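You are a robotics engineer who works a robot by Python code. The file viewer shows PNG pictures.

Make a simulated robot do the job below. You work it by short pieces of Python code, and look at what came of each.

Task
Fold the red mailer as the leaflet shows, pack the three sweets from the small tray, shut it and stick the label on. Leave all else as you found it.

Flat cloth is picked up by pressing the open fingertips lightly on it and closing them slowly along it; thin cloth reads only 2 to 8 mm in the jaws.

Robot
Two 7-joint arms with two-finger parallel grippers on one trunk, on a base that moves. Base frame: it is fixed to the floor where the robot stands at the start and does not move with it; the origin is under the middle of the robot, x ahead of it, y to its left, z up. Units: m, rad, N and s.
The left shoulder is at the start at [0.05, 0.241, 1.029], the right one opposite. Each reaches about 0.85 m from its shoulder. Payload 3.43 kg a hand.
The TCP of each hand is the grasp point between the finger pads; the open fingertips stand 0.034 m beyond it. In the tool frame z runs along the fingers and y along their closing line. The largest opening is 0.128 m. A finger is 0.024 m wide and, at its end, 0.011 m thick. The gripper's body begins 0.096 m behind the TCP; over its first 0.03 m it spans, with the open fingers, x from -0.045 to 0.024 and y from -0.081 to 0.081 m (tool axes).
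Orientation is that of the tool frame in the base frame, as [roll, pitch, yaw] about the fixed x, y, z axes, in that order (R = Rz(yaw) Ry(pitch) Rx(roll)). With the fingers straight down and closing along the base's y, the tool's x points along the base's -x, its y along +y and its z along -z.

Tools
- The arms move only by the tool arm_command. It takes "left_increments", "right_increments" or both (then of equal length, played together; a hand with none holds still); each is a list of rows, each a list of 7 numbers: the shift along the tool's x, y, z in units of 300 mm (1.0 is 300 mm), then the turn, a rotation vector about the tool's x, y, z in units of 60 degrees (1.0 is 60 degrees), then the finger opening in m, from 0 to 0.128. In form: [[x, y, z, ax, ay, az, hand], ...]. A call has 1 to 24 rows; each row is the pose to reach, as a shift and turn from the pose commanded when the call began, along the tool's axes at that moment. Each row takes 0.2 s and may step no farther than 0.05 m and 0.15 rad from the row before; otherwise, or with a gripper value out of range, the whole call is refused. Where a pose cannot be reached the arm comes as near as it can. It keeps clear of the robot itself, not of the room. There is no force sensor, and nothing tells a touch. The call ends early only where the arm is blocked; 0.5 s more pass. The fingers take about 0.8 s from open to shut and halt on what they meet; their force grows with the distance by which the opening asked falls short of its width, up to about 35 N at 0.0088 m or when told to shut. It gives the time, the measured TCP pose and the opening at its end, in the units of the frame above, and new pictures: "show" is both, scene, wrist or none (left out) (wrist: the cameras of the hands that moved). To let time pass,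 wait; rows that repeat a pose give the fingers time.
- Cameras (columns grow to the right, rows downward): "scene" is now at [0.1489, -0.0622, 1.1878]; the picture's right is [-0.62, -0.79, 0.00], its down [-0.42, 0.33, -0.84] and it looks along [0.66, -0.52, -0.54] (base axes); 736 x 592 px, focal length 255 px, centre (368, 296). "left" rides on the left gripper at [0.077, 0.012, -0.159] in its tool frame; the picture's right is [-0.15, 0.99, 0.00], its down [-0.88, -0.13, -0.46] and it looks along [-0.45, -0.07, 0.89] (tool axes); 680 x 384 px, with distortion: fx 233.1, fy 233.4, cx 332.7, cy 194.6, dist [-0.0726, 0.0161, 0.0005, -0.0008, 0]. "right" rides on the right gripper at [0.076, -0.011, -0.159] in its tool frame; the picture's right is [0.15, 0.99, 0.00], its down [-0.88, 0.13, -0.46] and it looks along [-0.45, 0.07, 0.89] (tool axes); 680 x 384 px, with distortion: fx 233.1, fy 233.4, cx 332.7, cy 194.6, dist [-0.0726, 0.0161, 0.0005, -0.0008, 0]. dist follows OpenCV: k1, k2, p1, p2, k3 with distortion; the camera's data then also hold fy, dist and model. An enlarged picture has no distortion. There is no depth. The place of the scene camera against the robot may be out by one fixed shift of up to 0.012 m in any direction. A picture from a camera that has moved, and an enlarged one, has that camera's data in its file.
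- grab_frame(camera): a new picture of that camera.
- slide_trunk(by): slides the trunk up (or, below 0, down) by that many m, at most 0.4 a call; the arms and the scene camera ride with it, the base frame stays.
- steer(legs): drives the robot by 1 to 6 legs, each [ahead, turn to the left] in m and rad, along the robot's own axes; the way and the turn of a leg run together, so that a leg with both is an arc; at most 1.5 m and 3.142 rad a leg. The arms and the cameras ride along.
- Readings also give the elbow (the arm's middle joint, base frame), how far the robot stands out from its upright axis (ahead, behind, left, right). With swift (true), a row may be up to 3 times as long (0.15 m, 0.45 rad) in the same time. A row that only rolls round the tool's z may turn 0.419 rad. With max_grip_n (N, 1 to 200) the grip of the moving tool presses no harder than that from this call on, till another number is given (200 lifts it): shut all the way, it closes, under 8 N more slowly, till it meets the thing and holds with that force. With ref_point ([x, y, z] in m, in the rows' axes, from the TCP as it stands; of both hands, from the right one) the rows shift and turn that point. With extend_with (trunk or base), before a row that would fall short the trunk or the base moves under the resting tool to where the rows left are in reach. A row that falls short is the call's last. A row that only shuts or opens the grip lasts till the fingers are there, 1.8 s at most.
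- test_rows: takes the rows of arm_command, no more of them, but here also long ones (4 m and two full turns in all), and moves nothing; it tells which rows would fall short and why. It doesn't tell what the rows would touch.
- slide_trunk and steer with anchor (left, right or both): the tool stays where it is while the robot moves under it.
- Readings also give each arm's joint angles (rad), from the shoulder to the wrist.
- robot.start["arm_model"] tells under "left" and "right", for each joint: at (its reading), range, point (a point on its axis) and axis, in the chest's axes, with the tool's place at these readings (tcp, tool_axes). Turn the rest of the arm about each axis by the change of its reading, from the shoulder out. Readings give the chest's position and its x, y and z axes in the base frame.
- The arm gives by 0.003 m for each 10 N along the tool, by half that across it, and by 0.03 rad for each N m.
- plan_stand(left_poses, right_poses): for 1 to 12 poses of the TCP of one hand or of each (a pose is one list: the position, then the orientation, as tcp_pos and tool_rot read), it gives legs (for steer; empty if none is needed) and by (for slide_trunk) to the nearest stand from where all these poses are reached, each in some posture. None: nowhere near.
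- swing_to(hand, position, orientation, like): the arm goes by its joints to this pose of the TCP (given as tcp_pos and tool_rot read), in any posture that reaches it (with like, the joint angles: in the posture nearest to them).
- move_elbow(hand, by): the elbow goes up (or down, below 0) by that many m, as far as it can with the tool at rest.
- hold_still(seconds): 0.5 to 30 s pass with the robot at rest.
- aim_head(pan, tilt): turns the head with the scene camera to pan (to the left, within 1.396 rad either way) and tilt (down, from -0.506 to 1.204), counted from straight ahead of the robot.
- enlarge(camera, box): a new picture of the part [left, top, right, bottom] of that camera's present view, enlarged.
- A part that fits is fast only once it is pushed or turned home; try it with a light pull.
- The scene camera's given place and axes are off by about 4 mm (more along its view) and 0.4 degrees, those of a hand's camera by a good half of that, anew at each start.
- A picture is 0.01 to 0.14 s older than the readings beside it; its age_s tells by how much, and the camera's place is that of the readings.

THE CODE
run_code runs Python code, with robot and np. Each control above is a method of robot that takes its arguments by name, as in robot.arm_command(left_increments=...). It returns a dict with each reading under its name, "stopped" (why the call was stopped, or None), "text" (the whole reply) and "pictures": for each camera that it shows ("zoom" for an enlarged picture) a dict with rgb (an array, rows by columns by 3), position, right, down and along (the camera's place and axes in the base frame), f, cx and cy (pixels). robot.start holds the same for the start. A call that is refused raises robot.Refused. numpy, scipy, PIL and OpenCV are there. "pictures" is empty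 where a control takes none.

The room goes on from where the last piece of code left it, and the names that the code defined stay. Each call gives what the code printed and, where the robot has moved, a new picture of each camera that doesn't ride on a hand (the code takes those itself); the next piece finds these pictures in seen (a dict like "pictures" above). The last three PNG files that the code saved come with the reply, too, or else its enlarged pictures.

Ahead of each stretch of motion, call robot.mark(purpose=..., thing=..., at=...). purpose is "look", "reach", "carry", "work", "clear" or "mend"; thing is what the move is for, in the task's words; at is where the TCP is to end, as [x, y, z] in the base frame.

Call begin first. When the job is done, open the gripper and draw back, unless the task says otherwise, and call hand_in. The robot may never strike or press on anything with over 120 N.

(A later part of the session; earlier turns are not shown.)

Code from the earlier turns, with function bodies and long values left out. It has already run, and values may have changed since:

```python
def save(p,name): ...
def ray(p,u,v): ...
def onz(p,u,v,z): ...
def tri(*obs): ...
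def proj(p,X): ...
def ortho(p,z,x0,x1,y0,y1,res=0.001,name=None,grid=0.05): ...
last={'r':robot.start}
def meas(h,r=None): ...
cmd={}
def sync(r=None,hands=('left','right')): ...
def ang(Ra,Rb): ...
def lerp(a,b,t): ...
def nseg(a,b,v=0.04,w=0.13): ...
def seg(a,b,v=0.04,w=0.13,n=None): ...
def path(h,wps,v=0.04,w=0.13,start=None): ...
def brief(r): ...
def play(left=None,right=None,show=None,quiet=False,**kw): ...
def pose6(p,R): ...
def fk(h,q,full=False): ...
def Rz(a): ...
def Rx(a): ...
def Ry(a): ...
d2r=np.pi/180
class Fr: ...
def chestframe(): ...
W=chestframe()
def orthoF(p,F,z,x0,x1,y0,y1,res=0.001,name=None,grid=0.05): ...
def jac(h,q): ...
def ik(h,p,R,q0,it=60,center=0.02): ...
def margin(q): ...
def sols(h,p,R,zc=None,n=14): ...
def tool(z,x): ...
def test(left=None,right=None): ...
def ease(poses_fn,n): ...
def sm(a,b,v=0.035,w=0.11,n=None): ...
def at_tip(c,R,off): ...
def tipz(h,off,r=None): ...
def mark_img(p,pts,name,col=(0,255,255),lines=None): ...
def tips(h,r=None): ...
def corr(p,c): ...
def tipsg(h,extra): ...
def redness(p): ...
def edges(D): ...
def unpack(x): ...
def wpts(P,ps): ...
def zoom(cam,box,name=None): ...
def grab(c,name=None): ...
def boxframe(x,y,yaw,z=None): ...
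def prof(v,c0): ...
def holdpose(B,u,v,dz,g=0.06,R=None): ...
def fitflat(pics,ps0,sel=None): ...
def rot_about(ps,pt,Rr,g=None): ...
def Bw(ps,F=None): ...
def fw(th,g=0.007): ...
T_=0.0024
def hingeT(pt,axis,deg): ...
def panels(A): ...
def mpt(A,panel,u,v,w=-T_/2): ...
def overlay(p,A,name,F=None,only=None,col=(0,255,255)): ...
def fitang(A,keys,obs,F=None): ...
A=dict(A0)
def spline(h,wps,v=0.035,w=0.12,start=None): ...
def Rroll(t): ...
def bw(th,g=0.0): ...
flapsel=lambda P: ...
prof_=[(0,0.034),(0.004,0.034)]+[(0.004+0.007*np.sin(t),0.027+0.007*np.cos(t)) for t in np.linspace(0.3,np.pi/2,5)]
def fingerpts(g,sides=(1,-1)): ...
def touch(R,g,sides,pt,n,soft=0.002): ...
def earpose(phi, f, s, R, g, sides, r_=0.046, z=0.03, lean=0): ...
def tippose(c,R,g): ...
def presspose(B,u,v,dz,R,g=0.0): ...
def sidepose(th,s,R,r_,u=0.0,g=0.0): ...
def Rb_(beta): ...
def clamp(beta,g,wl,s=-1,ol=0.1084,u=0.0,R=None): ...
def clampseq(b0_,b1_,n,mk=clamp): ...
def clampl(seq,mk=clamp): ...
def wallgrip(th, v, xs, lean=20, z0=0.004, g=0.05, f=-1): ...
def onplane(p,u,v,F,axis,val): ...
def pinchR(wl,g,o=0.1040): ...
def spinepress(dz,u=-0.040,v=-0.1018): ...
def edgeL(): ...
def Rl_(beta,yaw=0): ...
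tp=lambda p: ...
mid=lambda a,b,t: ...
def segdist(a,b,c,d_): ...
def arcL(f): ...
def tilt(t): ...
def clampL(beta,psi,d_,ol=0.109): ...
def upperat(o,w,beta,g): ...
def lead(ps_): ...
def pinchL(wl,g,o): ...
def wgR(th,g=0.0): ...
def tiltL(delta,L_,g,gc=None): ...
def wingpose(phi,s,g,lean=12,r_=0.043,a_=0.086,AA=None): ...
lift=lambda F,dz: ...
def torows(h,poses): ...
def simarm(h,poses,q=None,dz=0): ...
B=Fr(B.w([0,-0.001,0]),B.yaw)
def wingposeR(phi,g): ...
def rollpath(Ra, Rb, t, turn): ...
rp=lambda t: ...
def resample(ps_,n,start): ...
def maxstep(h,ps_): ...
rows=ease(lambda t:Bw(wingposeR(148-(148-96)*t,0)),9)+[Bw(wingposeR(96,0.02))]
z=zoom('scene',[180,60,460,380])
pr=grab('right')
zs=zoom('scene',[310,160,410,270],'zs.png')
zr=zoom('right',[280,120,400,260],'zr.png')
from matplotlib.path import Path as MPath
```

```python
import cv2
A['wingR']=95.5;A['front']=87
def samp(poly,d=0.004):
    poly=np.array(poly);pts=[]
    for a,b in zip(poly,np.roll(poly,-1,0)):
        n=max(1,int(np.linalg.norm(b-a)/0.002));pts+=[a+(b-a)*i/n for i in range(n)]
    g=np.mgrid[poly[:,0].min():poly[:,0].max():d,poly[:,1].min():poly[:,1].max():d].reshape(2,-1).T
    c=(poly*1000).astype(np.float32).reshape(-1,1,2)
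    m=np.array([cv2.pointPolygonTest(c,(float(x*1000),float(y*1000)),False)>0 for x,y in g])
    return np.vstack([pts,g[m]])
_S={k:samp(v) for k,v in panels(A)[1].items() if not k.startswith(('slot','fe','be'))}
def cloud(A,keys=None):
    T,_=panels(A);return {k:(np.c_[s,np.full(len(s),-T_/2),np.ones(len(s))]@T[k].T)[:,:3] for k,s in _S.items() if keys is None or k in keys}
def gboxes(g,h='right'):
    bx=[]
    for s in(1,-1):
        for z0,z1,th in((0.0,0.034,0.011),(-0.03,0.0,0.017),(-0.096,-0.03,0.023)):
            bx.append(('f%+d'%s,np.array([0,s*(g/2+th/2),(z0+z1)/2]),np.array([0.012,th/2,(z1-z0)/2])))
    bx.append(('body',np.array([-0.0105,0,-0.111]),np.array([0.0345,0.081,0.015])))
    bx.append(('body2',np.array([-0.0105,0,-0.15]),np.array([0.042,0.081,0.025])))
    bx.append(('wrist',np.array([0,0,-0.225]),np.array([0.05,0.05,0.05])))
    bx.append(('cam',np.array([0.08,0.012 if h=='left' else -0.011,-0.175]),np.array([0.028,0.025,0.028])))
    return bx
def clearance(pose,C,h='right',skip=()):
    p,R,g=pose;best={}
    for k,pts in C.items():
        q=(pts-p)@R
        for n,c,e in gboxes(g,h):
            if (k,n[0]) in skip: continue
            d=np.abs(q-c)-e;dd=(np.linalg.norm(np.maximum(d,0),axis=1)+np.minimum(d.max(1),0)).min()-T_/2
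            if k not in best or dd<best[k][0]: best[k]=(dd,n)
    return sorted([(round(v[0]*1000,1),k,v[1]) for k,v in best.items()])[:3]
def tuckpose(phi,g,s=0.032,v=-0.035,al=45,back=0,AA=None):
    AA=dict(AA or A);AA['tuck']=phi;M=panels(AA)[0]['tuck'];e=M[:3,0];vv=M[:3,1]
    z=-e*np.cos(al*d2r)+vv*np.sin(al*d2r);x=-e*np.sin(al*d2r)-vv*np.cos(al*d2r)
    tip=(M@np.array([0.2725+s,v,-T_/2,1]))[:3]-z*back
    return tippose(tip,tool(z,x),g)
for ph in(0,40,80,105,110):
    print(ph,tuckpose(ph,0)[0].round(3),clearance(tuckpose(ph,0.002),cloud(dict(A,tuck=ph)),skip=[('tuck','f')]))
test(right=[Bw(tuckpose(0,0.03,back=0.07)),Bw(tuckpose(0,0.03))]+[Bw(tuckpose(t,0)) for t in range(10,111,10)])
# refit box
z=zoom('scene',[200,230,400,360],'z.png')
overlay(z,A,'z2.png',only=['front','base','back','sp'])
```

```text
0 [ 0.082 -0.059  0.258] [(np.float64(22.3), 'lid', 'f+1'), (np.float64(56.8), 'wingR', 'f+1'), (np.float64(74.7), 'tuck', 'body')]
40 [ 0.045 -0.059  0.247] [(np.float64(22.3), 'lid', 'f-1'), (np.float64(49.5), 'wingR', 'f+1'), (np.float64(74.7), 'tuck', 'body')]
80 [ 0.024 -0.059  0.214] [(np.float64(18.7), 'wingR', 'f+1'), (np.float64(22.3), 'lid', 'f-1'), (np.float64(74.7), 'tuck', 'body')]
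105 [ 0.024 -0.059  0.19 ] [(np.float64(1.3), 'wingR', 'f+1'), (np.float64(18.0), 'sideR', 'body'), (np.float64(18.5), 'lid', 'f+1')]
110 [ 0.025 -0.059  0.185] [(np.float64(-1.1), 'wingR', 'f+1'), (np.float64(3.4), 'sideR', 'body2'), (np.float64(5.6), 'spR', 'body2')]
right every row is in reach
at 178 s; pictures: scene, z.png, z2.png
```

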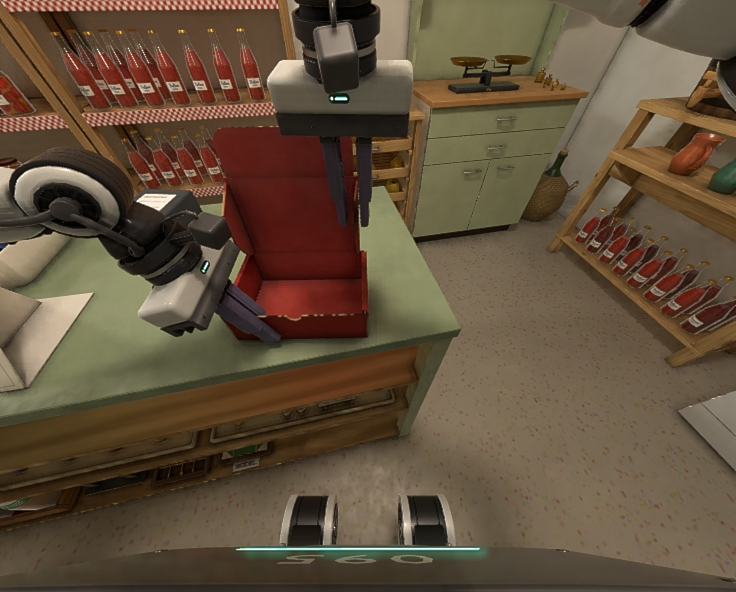

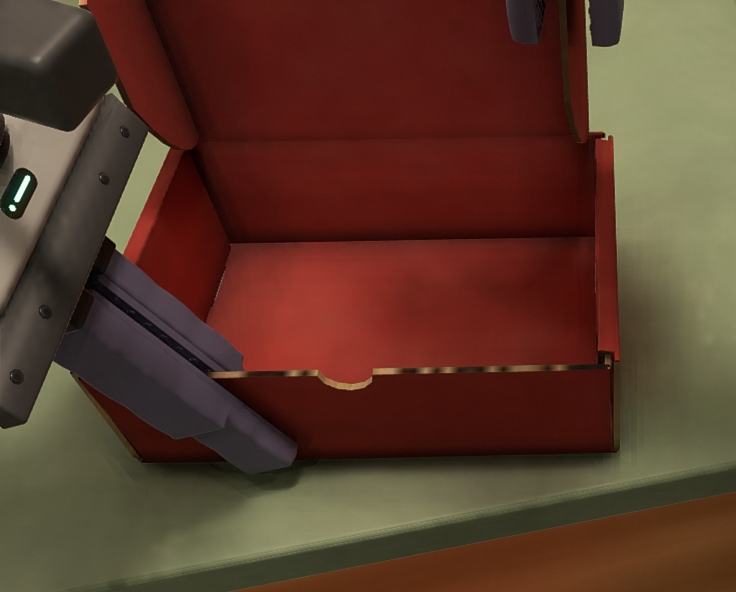

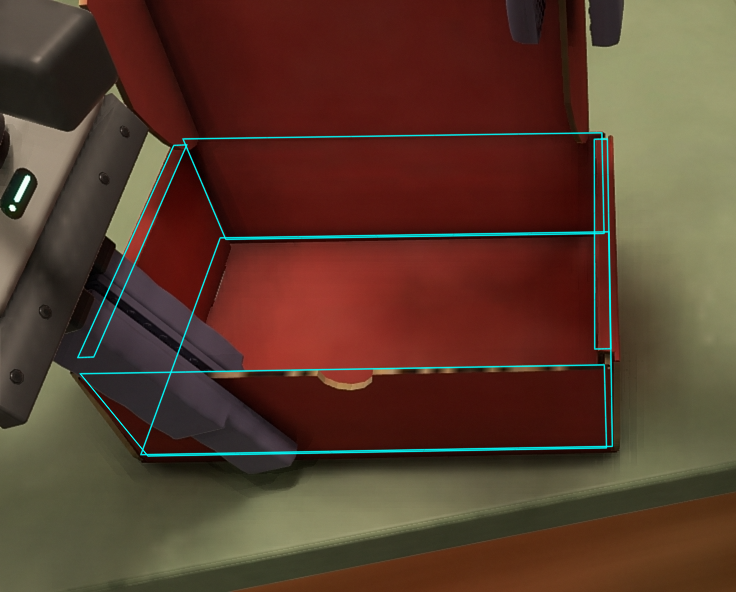

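```python
print(vars(B).keys())
Bc=W.l(B.w(np.zeros(3)));print(Bc)
import copy
B=copy.deepcopy(B)
for k,v in vars(B).items(): print(k,v)
for al,v in((38,-0.03),(40,-0.025),(35,-0.03)):
  for ph in(105,110):
    print(al,v,ph,tuckpose(ph,0,al=al,v=v)[0].round(3),clearance(tuckpose(ph,0.002,al=al,v=v),cloud(dict(A,tuck=ph)),skip=[('tuck','f')]))
  test(right=[Bw(tuckpose(0,0.03,al=al,v=v,back=0.07)),Bw(tuckpose(0,0.03,al=al,v=v))]+[Bw(tuckpose(t,0,al=al,v=v)) for t in range(10,111,10)])
```

```text
dict_keys(['o', 'yaw', 'R'])
[0.455 0.109 0.783]
o [ 0.5914 -0.5532  0.783 ]
yaw -0.3207668677595889
R [[ 0.949   0.3153  0.    ]
 [-0.3153  0.949  -0.    ]
 [-0.      0.      1.    ]]
38 -0.03 105 [ 0.021 -0.051  0.19 ] [(np.float64(12.9), 'wingR', 'f+1'), (np.float64(17.6), 'sideR', 'body'), (np.float64(18.5), 'inR', 'body')]
38 -0.03 110 [ 0.023 -0.051  0.185] [(np.float64(2.1), 'sideR', 'body2'), (np.float64(2.9), 'front', 'body'), (np.float64(3.3), 'inR', 'body')]
right every row is in reach
40 -0.025 105 [ 0.022 -0.047  0.19 ] [(np.float64(14.4), 'wingR', 'f+1'), (np.float64(17.6), 'sideR', 'body2'), (np.float64(18.5), 'inR', 'body')]
40 -0.025 110 [ 0.023 -0.047  0.185] [(np.float64(2.1), 'sideR', 'body2'), (np.float64(2.9), 'front', 'body2'), (np.float64(3.3), 'inR', 'body2')]
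right every row is in reach
35 -0.03 105 [ 0.02  -0.05   0.189] [(np.float64(16.2), 'wingR', 'f+1'), (np.float64(17.6), 'sideR', 'body2'), (np.float64(18.5), 'inR', 'body')]
35 -0.03 110 [ 0.022 -0.05   0.184] [(np.float64(2.1), 'sideR', 'body2'), (np.float64(2.9), 'front', 'body'), (np.float64(3.3), 'inR', 'body')]
right every row is in reach
at 178 s; pictures: scene
```

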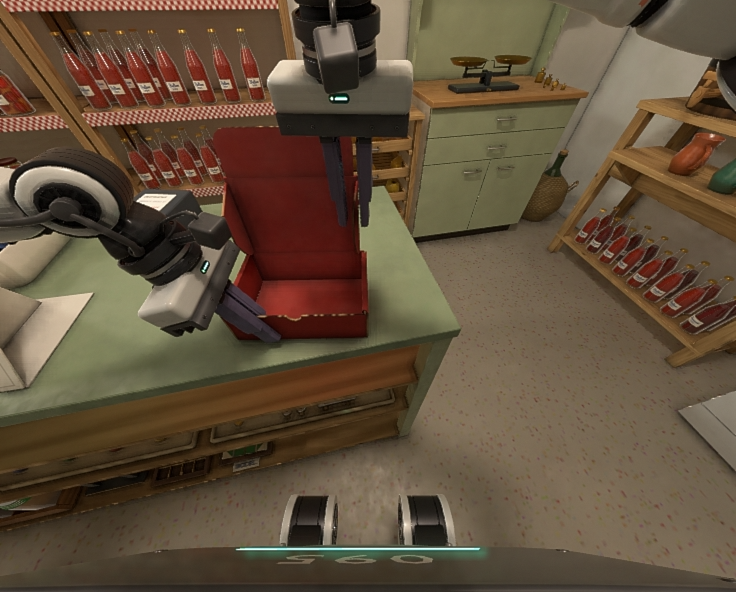

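```python
B=boxframe(0.4535,0.109,B.yaw-W.yaw)
TK=lambda ph,g,back=0:tuckpose(ph,g,al=38,v=-0.03,back=back)
p0=B.loc(cmd['right'])
up=(p0[0]-p0[1][:,2]*0.042,p0[1],0.03)
pre=TK(0,0.034,back=0.085)
m1=lerp(up,pre,0.45);m1=(m1[0]+np.array([-0.012,-0.02,0.008]),m1[1],0.034)
rows=spline('right',[Bw(up),Bw(m1),Bw(pre),Bw(TK(0,0.034,back=0.05))],v=0.03,w=0.135)
C=cloud(A)
prev=cmd['right']
for x in rows:
    print(B.loc(x)[0].round(3),clearance(B.loc(lerp(prev,x,0.5)),C)[:1],clearance(B.loc(x),C)[:2]);prev=x
print(maxstep('right',rows));test(right=rows)
o=simarm('right',rows+[Bw(TK(0,0))]+[Bw(TK(t,0)) for t in range(5,106,5)])
for q,e,el,wr in o[::4]: print(np.round(q,2),np.round(e,4),B.l(el).round(2),B.l(wr).round(2))
```

```text
[ 0.027 -0.091  0.206] [(np.float64(9.2), 'wingR', 'f-1')] [(np.float64(10.2), 'wingR', 'f-1'), (np.float64(29.5), 'lid', 'f+1')]
[ 0.024 -0.091  0.232] [(np.float64(12.1), 'wingR', 'f-1')] [(np.float64(19.3), 'wingR', 'f-1'), (np.float64(34.4), 'lid', 'f+1')]
[ 0.026 -0.095  0.24 ] [(np.float64(22.1), 'wingR', 'f-1')] [(np.float64(25.0), 'wingR', 'f-1'), (np.float64(34.2), 'tuck', 'f+1')]
[ 0.029 -0.099  0.249] [(np.float64(27.9), 'wingR', 'f-1')] [(np.float64(31.0), 'wingR', 'f-1'), (np.float64(33.4), 'tuck', 'f+1')]
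[ 0.031 -0.104  0.257] [(np.float64(32.7), 'tuck', 'f-1')] [(np.float64(31.3), 'tuck', 'f-1'), (np.float64(36.1), 'lid', 'f-1')]
[ 0.034 -0.108  0.266] [(np.float64(30.0), 'tuck', 'f-1')] [(np.float64(28.9), 'tuck', 'f-1'), (np.float64(40.4), 'lid', 'f-1')]
[ 0.037 -0.112  0.274] [(np.float64(27.9), 'tuck', 'f-1')] [(np.float64(26.9), 'tuck', 'f-1'), (np.float64(46.7), 'lid', 'f-1')]
[ 0.039 -0.116  0.282] [(np.float64(25.9), 'tuck', 'f-1')] [(np.float64(25.6), 'tuck', 'f-1'), (np.float64(54.0), 'lid', 'f-1')]
[ 0.046 -0.114  0.289] [(np.float64(22.6), 'tuck', 'f-1')] [(np.float64(20.1), 'tuck', 'f-1'), (np.float64(56.7), 'lid', 'f-1')]
[ 0.052 -0.113  0.295] [(np.float64(17.8), 'tuck', 'f-1')] [(np.float64(15.9), 'tuck', 'f-1'), (np.float64(59.0), 'lid', 'f-1')]
[ 0.058 -0.111  0.301] [(np.float64(15.5), 'tuck', 'f-1')] [(np.float64(16.6), 'tuck', 'f-1'), (np.float64(62.3), 'lid', 'f-1')]
[ 0.064 -0.109  0.307] [(np.float64(18.2), 'tuck', 'f-1')] [(np.float64(19.7), 'tuck', 'f-1'), (np.float64(67.5), 'lid', 'f-1')]
[ 0.071 -0.107  0.313] [(np.float64(21.3), 'tuck', 'f-1')] [(np.float64(23.0), 'tuck', 'f-1'), (np.float64(73.9), 'lid', 'f-1')]
[ 0.077 -0.106  0.319] [(np.float64(25.0), 'tuck', 'f-1')] [(np.float64(27.6), 'tuck', 'f-1'), (np.float64(81.2), 'lid', 'f-1')]
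[ 0.083 -0.104  0.325] [(np.float64(30.7), 'tuck', 'f-1')] [(np.float64(34.1), 'tuck', 'f-1'), (np.float64(89.0), 'lid', 'f-1')]
[ 0.085 -0.092  0.313] [(np.float64(27.8), 'tuck', 'f-1')] [(np.float64(22.4), 'tuck', 'f+1'), (np.float64(78.1), 'lid', 'f+1')]
[ 0.084 -0.082  0.3  ] [(np.float64(17.7), 'tuck', 'f-1')] [(np.float64(15.9), 'tuck', 'f-1'), (np.float64(65.0), 'lid', 'f-1')]
(np.float64(0.025931678954185227), 0.12763609765564007)
right every row is in reach
[ 2.07  0.08 -1.62  1.26  1.9  -1.67  1.27] 0.0 [-0.14 -0.35  0.39] [-0.01 -0.09  0.44]
[ 2.13  0.22 -1.56  1.33  1.94 -1.59  0.87] 0.0 [-0.15 -0.4   0.4 ] [-0.02 -0.14  0.48]
[ 2.05  0.34 -1.42  1.32  1.97 -1.53  0.32] 0.0 [-0.15 -0.43  0.38] [-0.  -0.2  0.5]
[ 1.96  0.29 -1.29  1.06  2.05 -1.58 -0.32] 0.0 [-0.13 -0.42  0.36] [ 0.05 -0.24  0.51]
[ 1.9   0.17 -1.26  0.85  2.1  -1.61 -0.71] 0.0 [-0.12 -0.38  0.35] [ 0.09 -0.23  0.49]
[ 1.84  0.32 -1.31  1.33  1.92 -1.29 -0.57] 0.0 [-0.12 -0.43  0.32] [ 0.03 -0.2   0.44]
[ 1.87  0.47 -1.39  1.74  1.6  -1.04 -0.41] 0.0 [-0.14 -0.47  0.33] [-0.05 -0.2   0.41]
[ 1.86  0.55 -1.48  2.06  1.08 -0.92 -0.14] 0.0 [-0.15 -0.49  0.32] [-0.11 -0.2   0.35]
[ 1.71  0.56 -1.56  2.26  0.43 -1.    0.05] 0.0 [-0.14 -0.5   0.28] [-0.15 -0.2   0.28]
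[ 1.5   0.56 -1.68  2.29 -0.22 -1.06  0.08] 0.0 [-0.14 -0.49  0.22] [-0.17 -0.2   0.19]
at 178 s; pictures: scene
```

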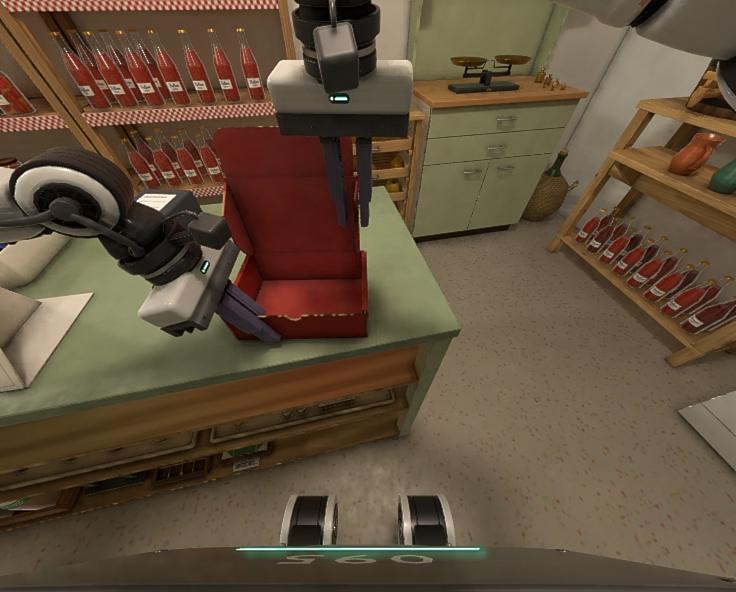

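```python
rows=spline('right',[Bw(up),Bw(m1),Bw(pre),Bw(TK(0,0.034,back=0.05)),Bw(TK(0,0.024))],v=0.03,w=0.135)
print(maxstep('right',rows),len(rows))
robot.mark(purpose='reach',thing='tuck flap of the mailer',at=rows[-1][0].tolist())
r=play(right=rows)
pr=grab('right');overlay(pr,A,'r.png',only=['tuck','lid','spR'])
z=zoom('scene',[180,60,460,380]);overlay(z,A,'z.png')
```

```text
(np.float64(0.029621508811645575), 0.13329678965240513) 18
t=181.7 stopped=None
 left p=[ 0.5401 -0.479   0.8239] err=[-0.0013 -0.0021 -0.0001] aerr=0.002 g=0.0020 q=[1.873, 1.049, -1.827, 2.171, -1.328, 1.157, -0.489]
 right p=[ 0.6529 -0.6287  1.0425] err=[ 0.0014 -0.0019 -0.001 ] aerr=0.005 g=0.0243 q=[1.778, 0.131, -1.155, 0.908, 1.953, -1.578, -0.66]
at 182 s; pictures: scene, r.png, z.png
```

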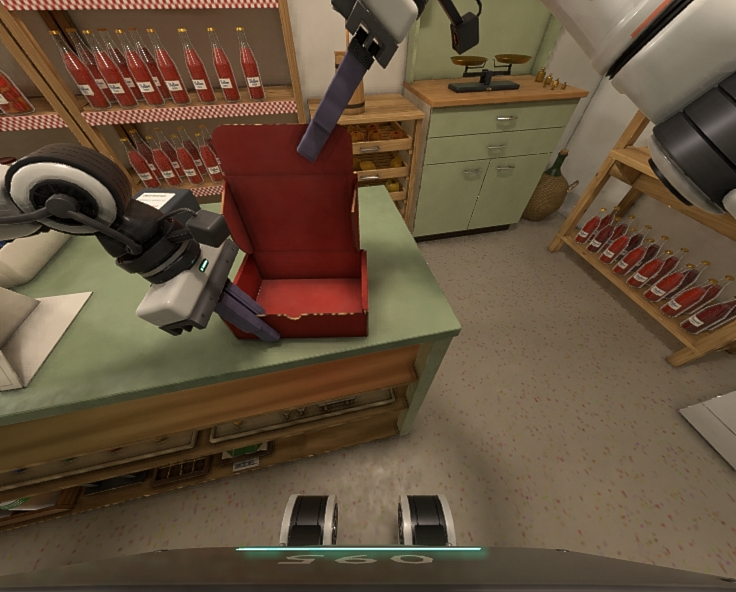

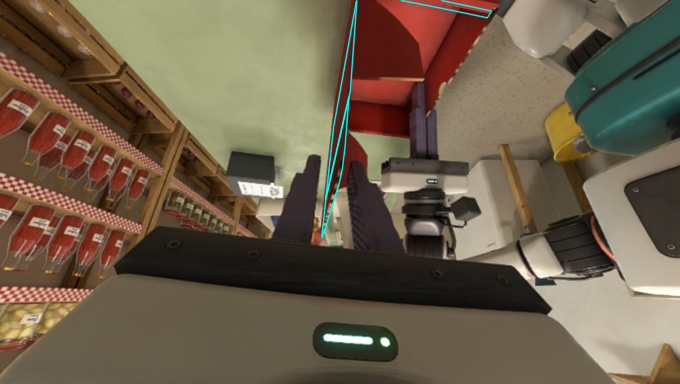

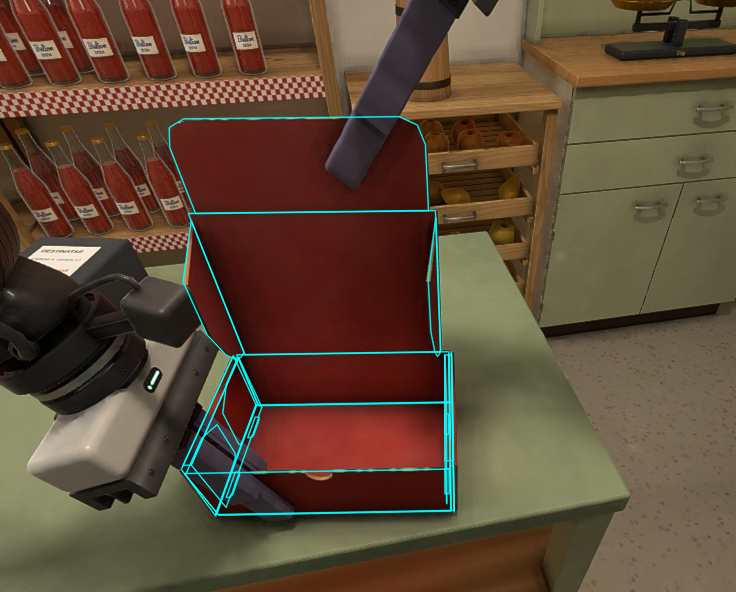

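```python
robot.mark(purpose='work',thing='tuck flap of the mailer',at=Bw(TK(102,0))[0].tolist())
ts=np.r_[0.5,0.8,np.ones(13),0.8,0.5];ts=np.cumsum(ts)/ts.sum()
rows=[Bw(TK(0,0))]*2+[Bw(TK(102*t,0)) for t in ts]
print(maxstep('right',rows))
r=play(right=rows)
z=zoom('scene',[180,60,460,380]);overlay(z,dict(A,tuck=99),'z.png')
pr=grab('right');overlay(pr,dict(A,tuck=99),'r.png',only=['tuck','lid','spR'])
```

```text
(np.float64(0.006705608505862428), 0.11411768186116812)
t=186.2 stopped=None
 left p=[ 0.5402 -0.4789  0.8242] err=[-0.0012 -0.002   0.0002] aerr=0.003 g=0.0020 q=[1.878, 1.049, -1.826, 2.173, -1.326, 1.161, -0.483]
 right p=[ 0.5933 -0.6077  0.9748] err=[-0.0002 -0.0001 -0.0008] aerr=0.007 g=0.0020 q=[1.29, 0.572, -1.571, 2.258, -0.408, -0.986, -0.052]
at 186 s; pictures: scene, z.png, r.png
```

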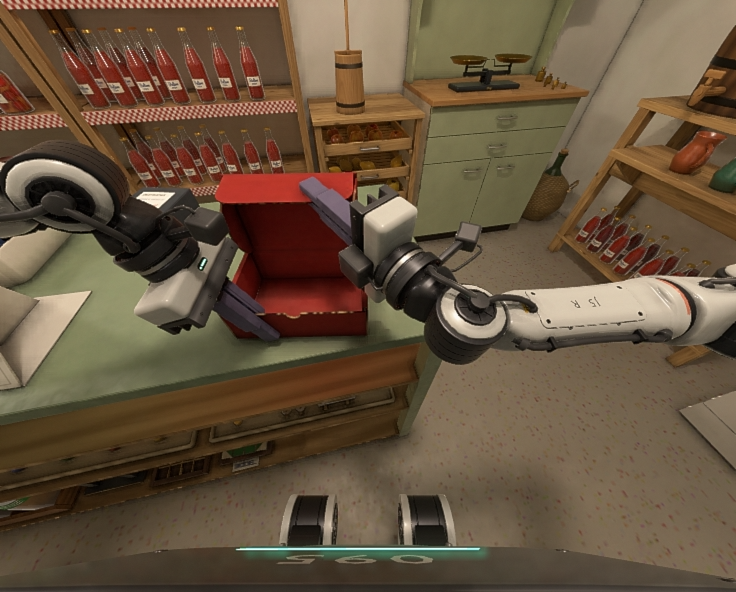

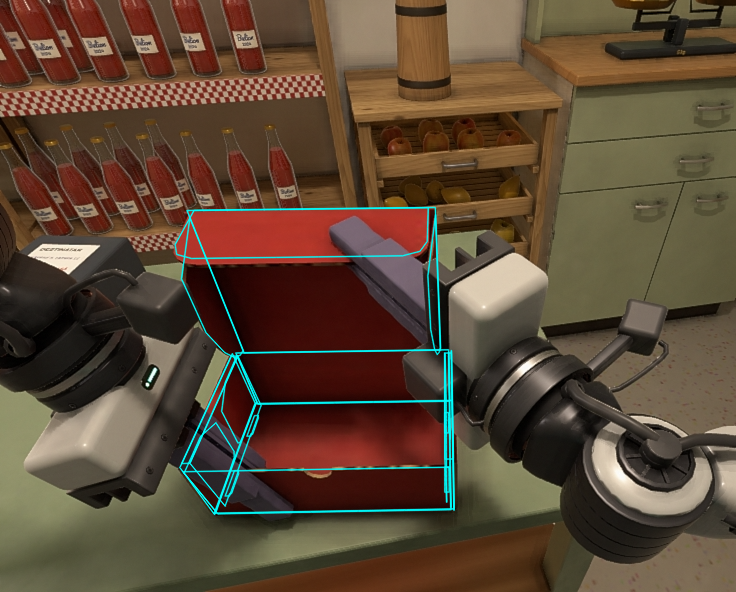

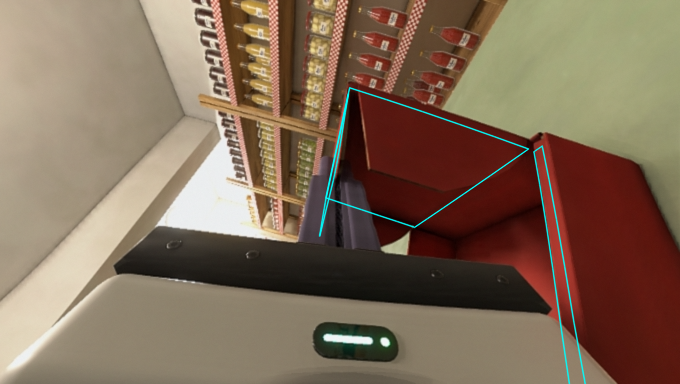

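```python
rows=ease(lambda t:Bw(TK(102-(102-68)*t,0)),6)+[Bw(TK(68,0.026))]
print(maxstep('right',rows))
r=play(right=rows)
z=zoom('scene',[180,60,460,380]);overlay(z,dict(A,tuck=68),'z.png')
pr=zoom('right',[240,60,560,250]);overlay(pr,dict(A,tuck=68),'r.png',only=['tuck','lid','spR'])
```

```text
(np.float64(0.007553881084387046), 0.12857258823024909)
t=188.1 stopped=None
 left p=[ 0.5401 -0.4789  0.8242] err=[-0.0013 -0.002   0.0002] aerr=0.004 g=0.0020 q=[1.873, 1.049, -1.827, 2.173, -1.33, 1.157, -0.489]
 right p=[ 0.5984 -0.6091  1.0087] err=[ 0.0004 -0.     -0.0009] aerr=0.003 g=0.0262 q=[1.635, 0.559, -1.389, 2.201, 0.672, -1.03, -0.115]
at 188 s; pictures: scene, z.png, r.png
```

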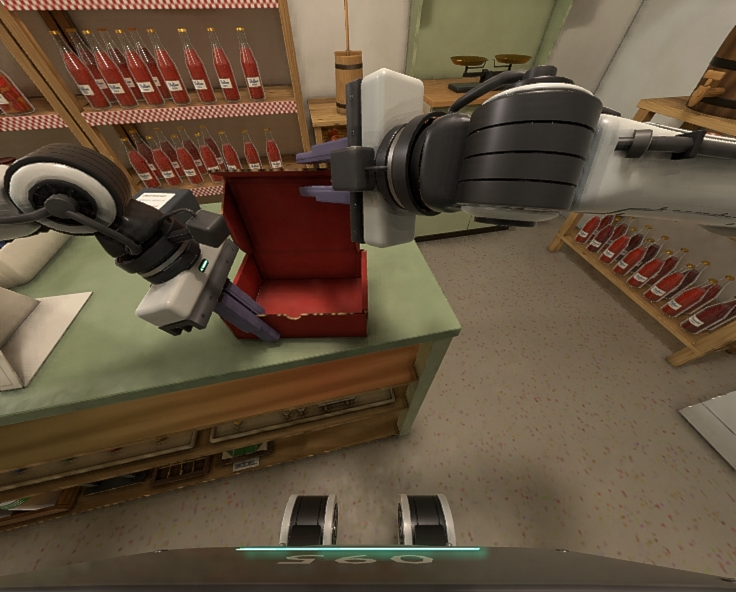

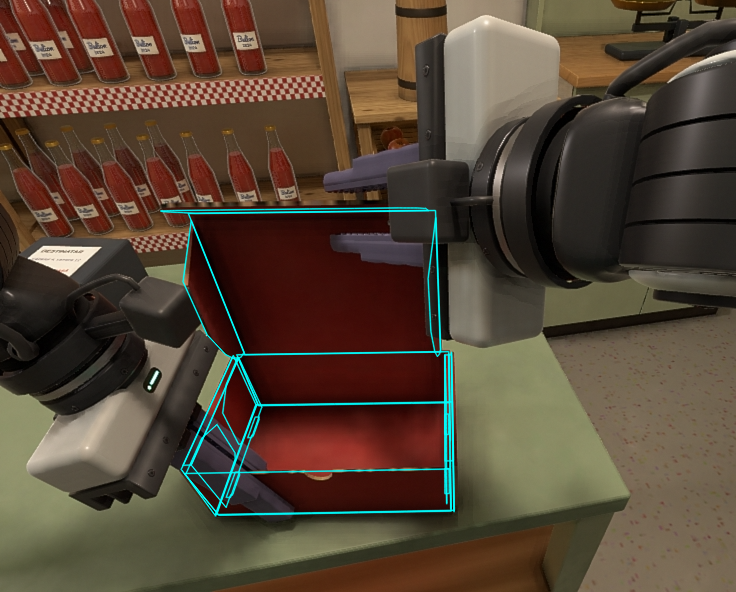

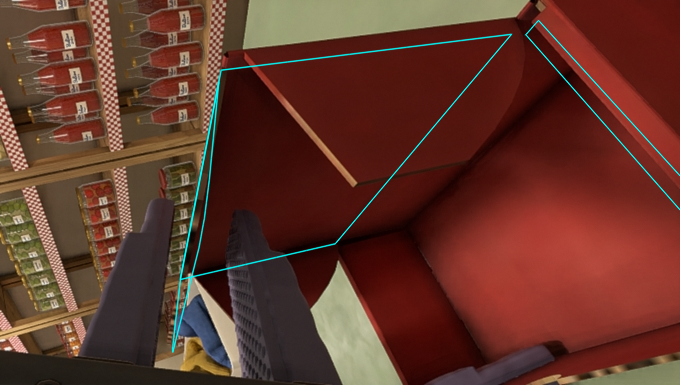

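```python
A['tuck']=65
TAB=Fr([0.4485,-0.791,0],np.arctan2(-0.127,0.992))
def Rlean(lean,yaw=0): return Rz(yaw*d2r)@tool([np.sin(lean*d2r),0,-np.cos(lean*d2r)],[-1,0,0])
C=cloud(A)
def plan_back(x,y,z,lean=25):
    cR=W.pose(np.array([x,-y,z]),Rlean(lean),0.075);cL=W.pose(np.array([x,y,z]),Rlean(lean),0.075)
    b1=Bw(TK(68,0.03,back=0.06))
    Rr=spline('right',[b1,cR],v=0.035,w=0.13)
    l0=cmd['left'];l0=(l0[0],l0[1],0.034)
    l1=(l0[0]-l0[1][:,2]*0.092+B.R@np.array([-0.008,0,0]),l0[1],0.04)
    Ll=[l0,l0]+spline('left',[l1,cL],v=0.035,w=0.13,start=l0)
    return Ll,Rr
for x,y,z in((0.36,0.16,0.90),(0.34,0.2,0.87),(0.38,0.13,0.90),(0.33,0.13,0.88)):
    Ll,Rr=plan_back(x,y,z)
    print(x,y,z,len(Ll),len(Rr))
    for h,rows in(('left',Ll),('right',Rr)):
        o=simarm(h,rows);q,e,el,wr=o[-1]
        print(' ',h,np.round(q,2),round(max(k[1] for k in o),4),'elbow',W.l(el).round(2),'wrist',W.l(wr).round(2),min(clearance(B.loc(p),C,h)[0] for p in rows[2:]))
    test(Ll,Rr)
sc=grab('scene')
for uv in((680,412),(735,478),(669,358),(548,250)): 
    P=onz(sc,*uv,0);print(uv,TAB.l(P).round(2))
print(TAB.l(W.w([0,0,0])),(W.yaw-TAB.yaw)/d2r)
```

```text
0.36 0.16 0.9 19 18
  left [ 2.09  0.85 -1.68  2.45 -1.57  1.5  -1.54] 0.0 elbow [0.24 0.46 1.13] wrist [0.26 0.16 1.11] (np.float64(13.3), 'wingL', 'body')
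  right [ 1.88  0.84 -1.46  2.45  1.53 -1.65  1.6 ] 0.0055 elbow [ 0.26 -0.46  1.09] wrist [ 0.26 -0.16  1.11] (np.float64(13.6), 'tuck', 'f-1')
left every row is in reach
right every row is in reach
0.34 0.2 0.87 19 18
  left [ 2.05  1.05 -1.73  2.51 -1.67  1.49 -1.59] 0.049 elbow [0.2 0.5 1.1] wrist [0.26 0.2  1.09] (np.float64(2.9), 'front', 'f-1')
  right [ 1.78  1.04 -1.45  2.51  1.44 -1.63  1.54] 0.0642 elbow [ 0.22 -0.5   1.06] wrist [ 0.26 -0.2   1.09] (np.float64(14.5), 'tuck', 'f-1')
left left hand would fall short: row 18, 19 (row 18: joint 4 at its end (1 is at the shoulder); short by 0.005 m and 0.122 rad; the last pose is in reach with the trunk moved by -0.1 m; with extend_with the robot looks for a place from which the rows are in reach)
right right hand would fall short: row 6, 7, 8, 9, 10, 11, 12, 13, 14, 15, 16, 17, 18 (row 6: joint 4 at its end (1 is at the shoulder); short by 0.014 m and 0.087 rad; the last pose is in reach with the trunk moved by -0.05 m; with extend_with the robot looks for a place from which the rows are in reach)
0.38 0.13 0.9 19 18
  left [ 2.08  0.72 -1.7   2.35 -1.58  1.48 -1.51] 0.0 elbow [0.27 0.43 1.14] wrist [0.28 0.13 1.11] (np.float64(12.5), 'front', 'f+1')
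  right [ 1.86  0.71 -1.47  2.35  1.49 -1.65  1.63] 0.0 elbow [ 0.29 -0.43  1.09] wrist [ 0.28 -0.13  1.11] (np.float64(12.2), 'tuck', 'f-1')
left every row is in reach
right every row is in reach
0.33 0.13 0.88 19 18
  left [ 2.09  0.7  -1.69  2.51 -1.59  1.48 -1.32] 0.0063 elbow [0.27 0.42 1.14] wrist [0.23 0.13 1.1 ] (np.float64(13.3), 'wingL', 'body')
  right [ 1.89  0.7  -1.51  2.51  1.51 -1.63  1.82] 0.0168 elbow [ 0.29 -0.43  1.1 ] wrist [ 0.23 -0.13  1.09] (np.float64(13.6), 'tuck', 'f-1')
left every row is in reach
right right hand would fall short: row 7, 8, 9, 10, 11, 12, 13, 14, 15 (row 7: joint 4 at its end (1 is at the shoulder); short by 0.009 m and 0.07 rad; the last pose is in reach with the trunk moved by -0.05 m; with extend_with the robot looks for a place from which the rows are in reach)
(680, 412) [-0.15 -1.16  0.  ]
(735, 478) [-0.38 -1.13  0.  ]
(669, 358) [ 0.06 -1.35  0.  ]
(548, 250) [ 0.92 -1.33  0.  ]
[-0.3563  0.245   0.    ] -12.373294282693339
at 188 s; pictures: scene
```

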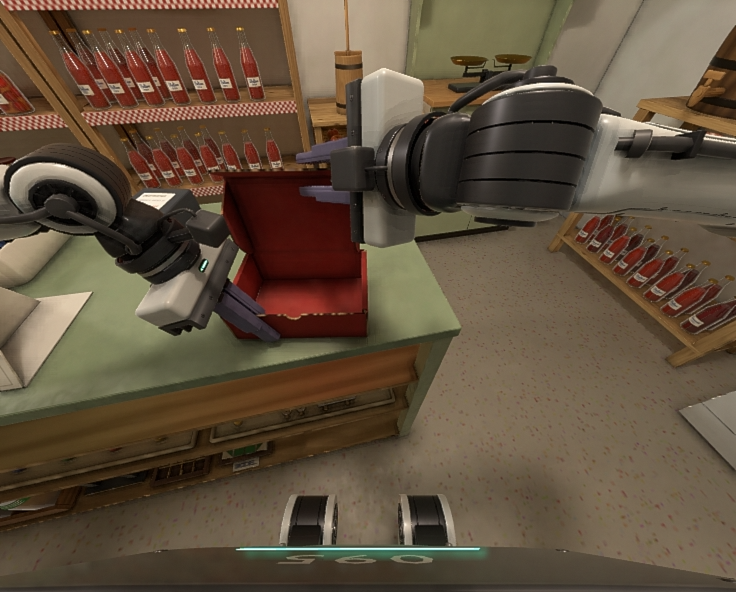

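```python
Ll,Rr=plan_back(0.385,0.17,0.925)
for h,rows in(('left',Ll),('right',Rr)):
    o=simarm(h,rows);q,e,el,wr=o[-1]
    print(' ',h,np.round(q,2),round(max(k[1] for k in o),4),'elbow',W.l(el).round(2),'wrist',W.l(wr).round(2),min(clearance(B.loc(p),C,h)[0] for p in rows[2:]),maxstep(h,rows))
test(Ll,Rr)
robot.mark(purpose='clear',thing='folded red mailer',at=Rr[-1][0].tolist())
r=play(left=Ll[1:],right=Rr)
z=zoom('scene',[180,100,460,380]);overlay(z,A,'z.png')
grab('left','l.png');grab('right','r.png')
print(r['text'])
```

```text
left [ 2.11  0.88 -1.65  2.35 -1.52  1.53 -1.67] 0.0 elbow [0.23 0.47 1.13] wrist [0.29 0.17 1.14] (np.float64(13.3), 'wingL', 'body') (np.float64(0.034292542491684674), 0.12737230068340039)
  right [ 1.91  0.87 -1.44  2.35  1.57 -1.66  1.47] 0.0 elbow [ 0.25 -0.47  1.09] wrist [ 0.29 -0.17  1.14] (np.float64(13.8), 'tuck', 'f-1') (np.float64(0.034718612593251603), 0.12895484677493488)
left every row is in reach
right every row is in reach
t=192.6 stopped=None
 left p=[ 0.5455 -0.4729  0.9257] err=[-0.0005 -0.0007  0.0007] aerr=0.006 g=0.0752 q=[2.11, 0.874, -1.658, 2.353, -1.531, 1.515, -1.667]
 right p=[ 0.4321 -0.7936  0.9245] err=[ 0.0006 -0.0012 -0.0005] aerr=0.003 g=0.0780 q=[1.719, 0.85, -1.25, 2.346, 1.51, -1.777, 1.463]
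t: 192.6
left_tcp_pos: [0.5455, -0.4729, 0.9257]
left_tool_rot: [-3.135, 0.437, 2.802]
left_gripper_width: 0.0752
left_joint angles: [2.11, 0.874, -1.658, 2.353, -1.531, 1.515, -1.667]
left_elbow: [0.5039, -0.143, 1.1319]
right_tcp_pos: [0.4321, -0.7936, 0.9245]
right_tool_rot: [-3.142, 0.435, 2.796]
right_gripper_width: 0.078
right_joint angles: [1.719, 0.85, -1.25, 2.346, 1.51, -1.777, 1.463]
right_elbow: [0.2238, -1.0233, 1.0637]
left joints allow a turn about the tool's z of: [1.222, -4.712]
right joints allow a turn about the tool's z of: [1.571, -4.363]
trunk travel left (down, up): [-0.193, 0.208]
robot x, y, heading: [0.1249, -0.5041, -0.347]
stands out: [0.412, 0.28, 0.527, 0.527]
chest position: [0.1261, -0.5025, 1.0242]
chest axes: [[0.9417, -0.3366, 0.0], [0.3366, 0.9417, 0.0], [0.0, 0.0, 1.0]]
head pan, tilt: [0.0, 0.85]
at 193 s; pictures: scene, z.png, l.png, r.png
```

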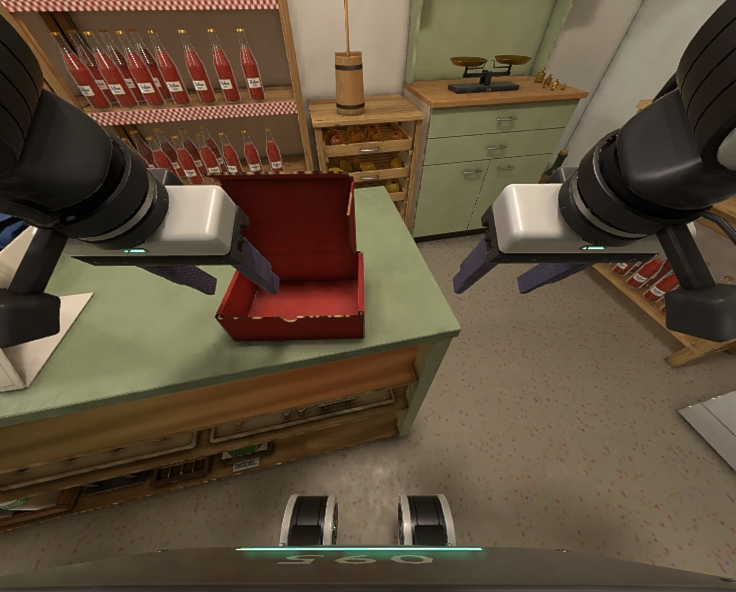

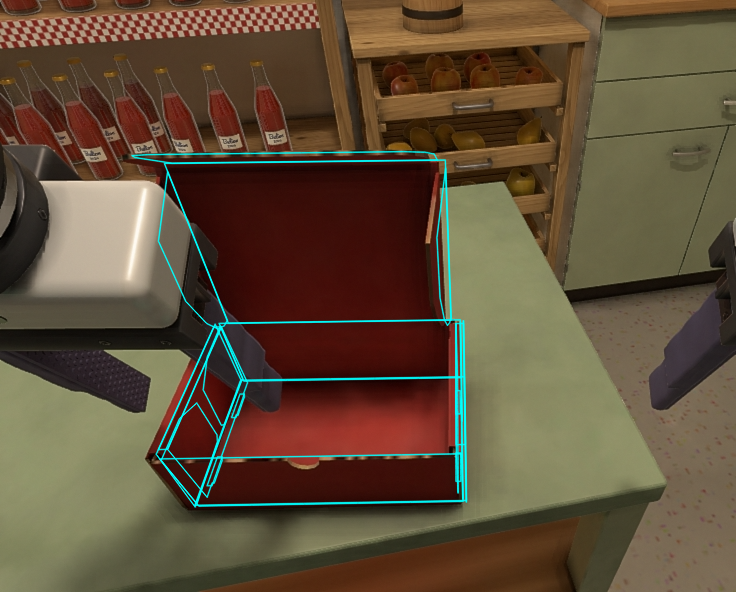

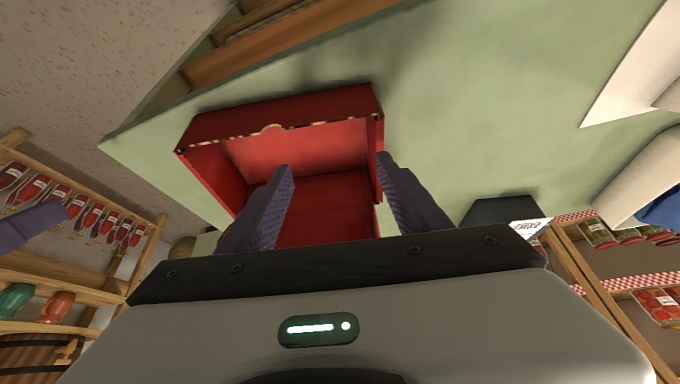

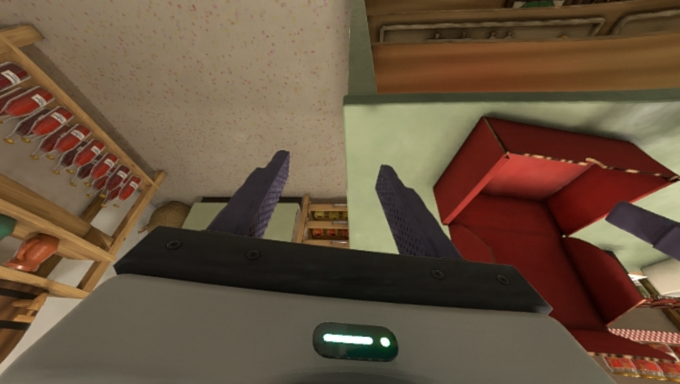

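```python
z=zoom('scene',[205,230,385,360],'z.png')
overlay(z,A,'z2.png',only=['front','base','back','sp'])
zr=zoom('right',[420,90,680,300]);overlay(zr,A,'r.png',only=['front','sideR','sp'])
```

```text
at 193 s; pictures: z.png, z2.png, r.png
```

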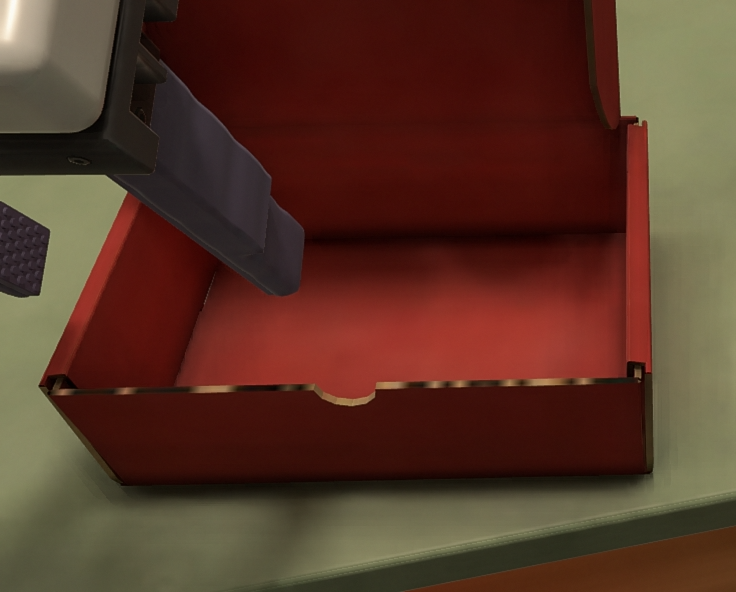

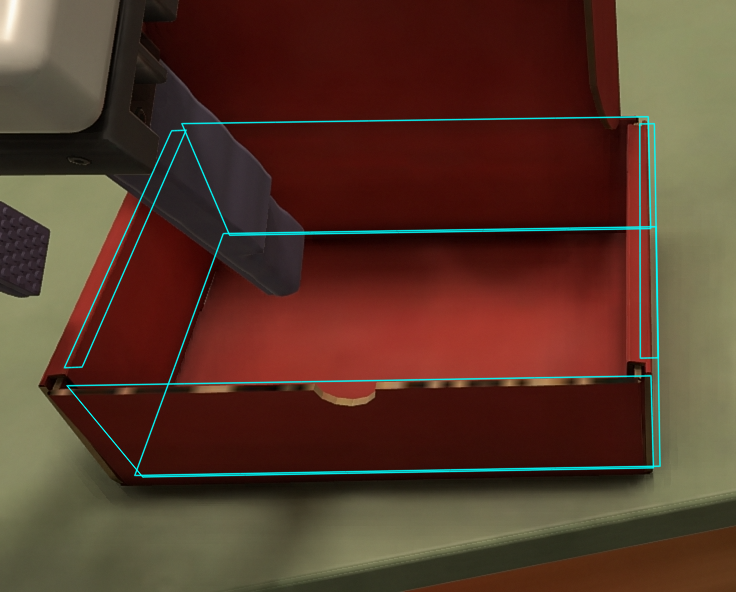

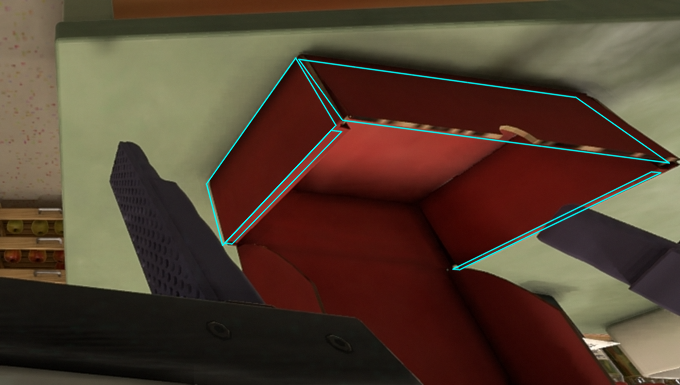

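```python
B=boxframe(0.452,0.114,B.yaw-W.yaw)
robot.mark(purpose='reach',thing='three sweets in the small tray',at=[0.72,0.56,0.90])
r=robot.steer(legs=[[-0.28,102.4*d2r]]);last['r']=r;sync(r,('left','right'))
print(r['text'])
F=chestframe();print(TAB.l(F.o),(F.yaw-TAB.yaw)/d2r)
```

```text
t: 197.2
left_tcp_pos: [-0.1989, -0.2238, 0.926]
left_tool_rot: [-3.138, 0.439, -1.709]
left_gripper_width: 0.0752
left_joint angles: [2.11, 0.874, -1.656, 2.353, -1.529, 1.517, -1.667]
left_elbow: [-0.5134, -0.3322, 1.1323]
right_tcp_pos: [0.1383, -0.2705, 0.9241]
right_tool_rot: [-3.139, 0.433, -1.713]
right_gripper_width: 0.0752
right_joint angles: [1.719, 0.846, -1.248, 2.344, 1.508, -1.777, 1.463]
right_elbow: [0.4066, -0.4283, 1.0617]
trunk travel left (down, up): [-0.195, 0.206]
robot x, y, heading: [-0.0864, -0.6311, 1.433]
stands out: [0.413, 0.28, 0.527, 0.527]
chest position: [-0.0853, -0.6311, 1.0235]
chest axes: [[0.1407, 0.9901, -0.0002], [-0.9901, 0.1407, 0.0001], [0.0001, 0.0001, 1.0]]
head pan, tilt: [0.0, 0.85]
cut short: leg 1
[-0.5498  0.0908  0.    ] 89.20759060990434
at 197 s; pictures: scene
```

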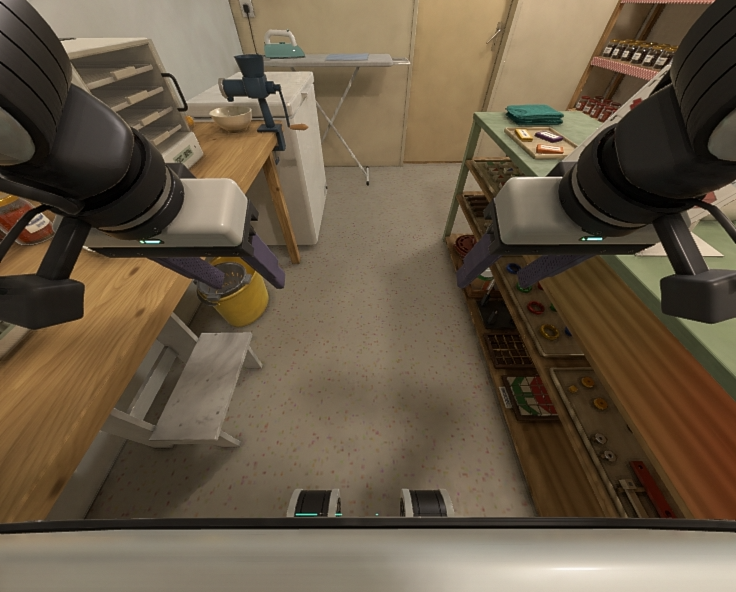

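```python
print(r['stopped'],{k:v for k,v in r.items() if k not in('text','pictures')})
sc=grab('scene')
for name,uv,z_ in(('bench leg',(297,264),0),('stool foot',(238,446),0),('stool foot2',(260,368),0),('stool step',(212,440),0.22),('stool step',(251,334),0.22),('bucket',(268,305),0),('freezer',(318,244),0),('freezer',(326,193),0),('green leg',(445,238),0),('edge',(33,518),0.9),('edge',(277,140),0.9),('edge',(33,518),0.8),('edge',(277,140),0.8),('green',(474,113),0.7805)):
    print(name,TAB.l(onz(sc,*uv,z_)).round(2))
grab('left','l.png');grab('right','r.png')
zoom('scene',[0,20,330,300],'z.png')
```

```text
None {'stopped': None, 't': 197.2, 'left_tcp_pos': [-0.1989, -0.2238, 0.926], 'left_tool_rot': [-3.138, 0.439, -1.709], 'left_gripper_width': 0.0752, 'left_joint angles': [2.11, 0.874, -1.656, 2.353, -1.529, 1.517, -1.667], 'left_elbow': [-0.5134, -0.3322, 1.1323], 'right_tcp_pos': [0.1383, -0.2705, 0.9241], 'right_tool_rot': [-3.139, 0.433, -1.713], 'right_gripper_width': 0.0752, 'right_joint angles': [1.719, 0.846, -1.248, 2.344, 1.508, -1.777, 1.463], 'right_elbow': [0.4066, -0.4283, 1.0617], 'trunk travel left (down, up)': [-0.195, 0.206], 'robot x, y, heading': [-0.0864, -0.6311, 1.433], 'stands out': [0.413, 0.28, 0.527, 0.527], 'chest position': [-0.0853, -0.6311, 1.0235], 'chest axes': [[0.1407, 0.9901, -0.0002], [-0.9901, 0.1407, 0.0001], [0.0001, 0.0001, 1.0]], 'head pan, tilt': [0.0, 0.85], 'cut short': 'leg 1'}
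bench leg [-1.01  1.54  0.  ]
stool foot [-1.06  0.47  0.  ]
stool foot2 [-1.06  0.8   0.  ]
stool step [-1.05  0.44  0.22]
stool step [-1.04  0.85  0.22]
bucket [-1.12  1.19  0.  ]
freezer [-0.9   1.75  0.  ]
freezer [-0.91  2.51  0.  ]
green leg [0.04 1.81 0.  ]
edge [-0.79  0.25  0.9 ]
edge [-0.79  1.05  0.9 ]
edge [-0.89  0.25  0.8 ]
edge [-0.89  1.36  0.8 ]
green [0.01 1.79 0.78]
at 197 s; pictures: l.png, r.png, z.png
```

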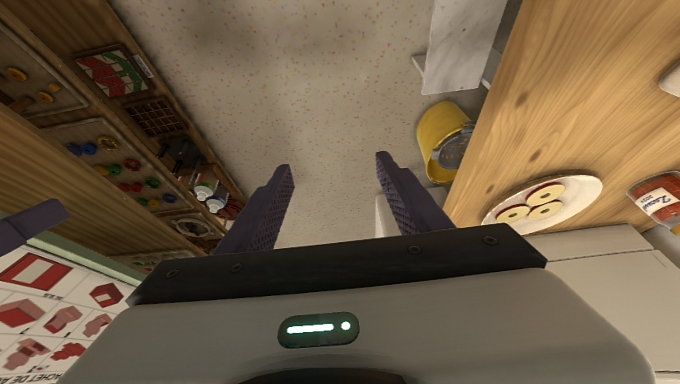

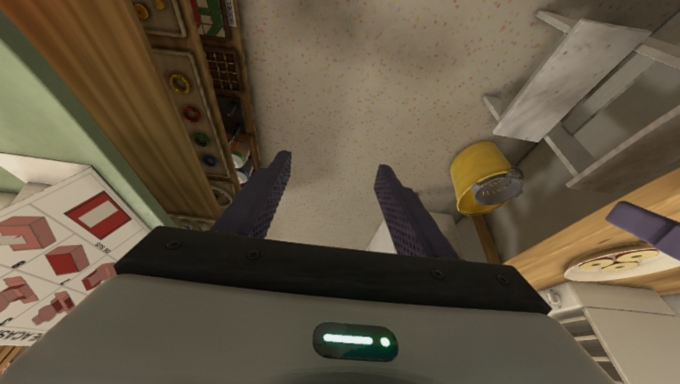

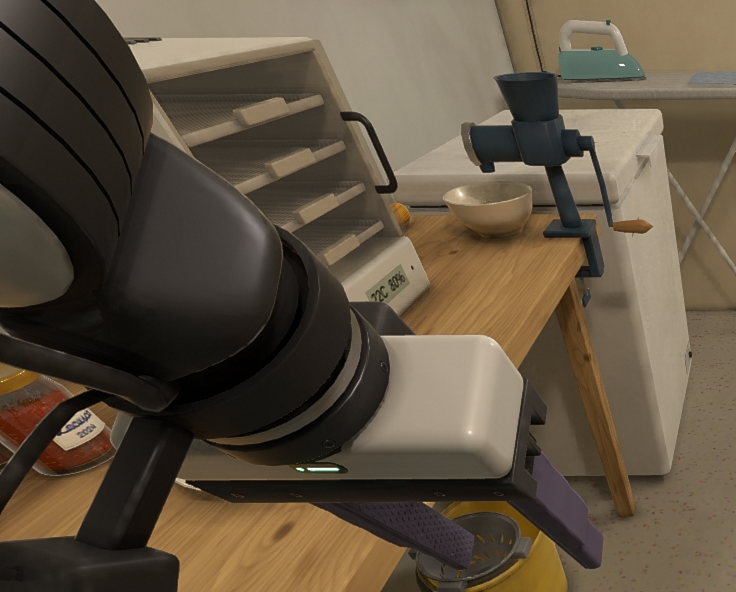

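```python
pl=grab('left');pr=grab('right')
# bench edge height from two cameras
for z_ in(0.68,0.72,0.76,0.8):
    print(z_,[TAB.l(onz(sc,*uv,z_))[:2].round(3) for uv in((33,518),(277,140))],[TAB.l(onz(pl,*uv,z_))[:2].round(3) for uv in((521,1),(444,211))])
zs=zoom('scene',[490,90,600,180],'zs.png')
zd=zoom('scene',[60,25,230,185],'zd.png')
zl=zoom('scene',[560,40,736,280],'zl.png')
```

```text
0.68 [array([-1.013,  0.254]), array([-1.006,  1.745])] [array([-0.981,  0.442]), array([-0.991,  0.941])]
0.72 [array([-0.973,  0.254]), array([-0.967,  1.618])] [array([-0.953,  0.431]), array([-0.962,  0.874])]
0.76 [array([-0.933,  0.253]), array([-0.927,  1.491])] [array([-0.925,  0.42 ]), array([-0.932,  0.808])]
0.8 [array([-0.893,  0.253]), array([-0.888,  1.364])] [array([-0.897,  0.409]), array([-0.903,  0.741])]
at 197 s; pictures: zs.png, zd.png, zl.png
```

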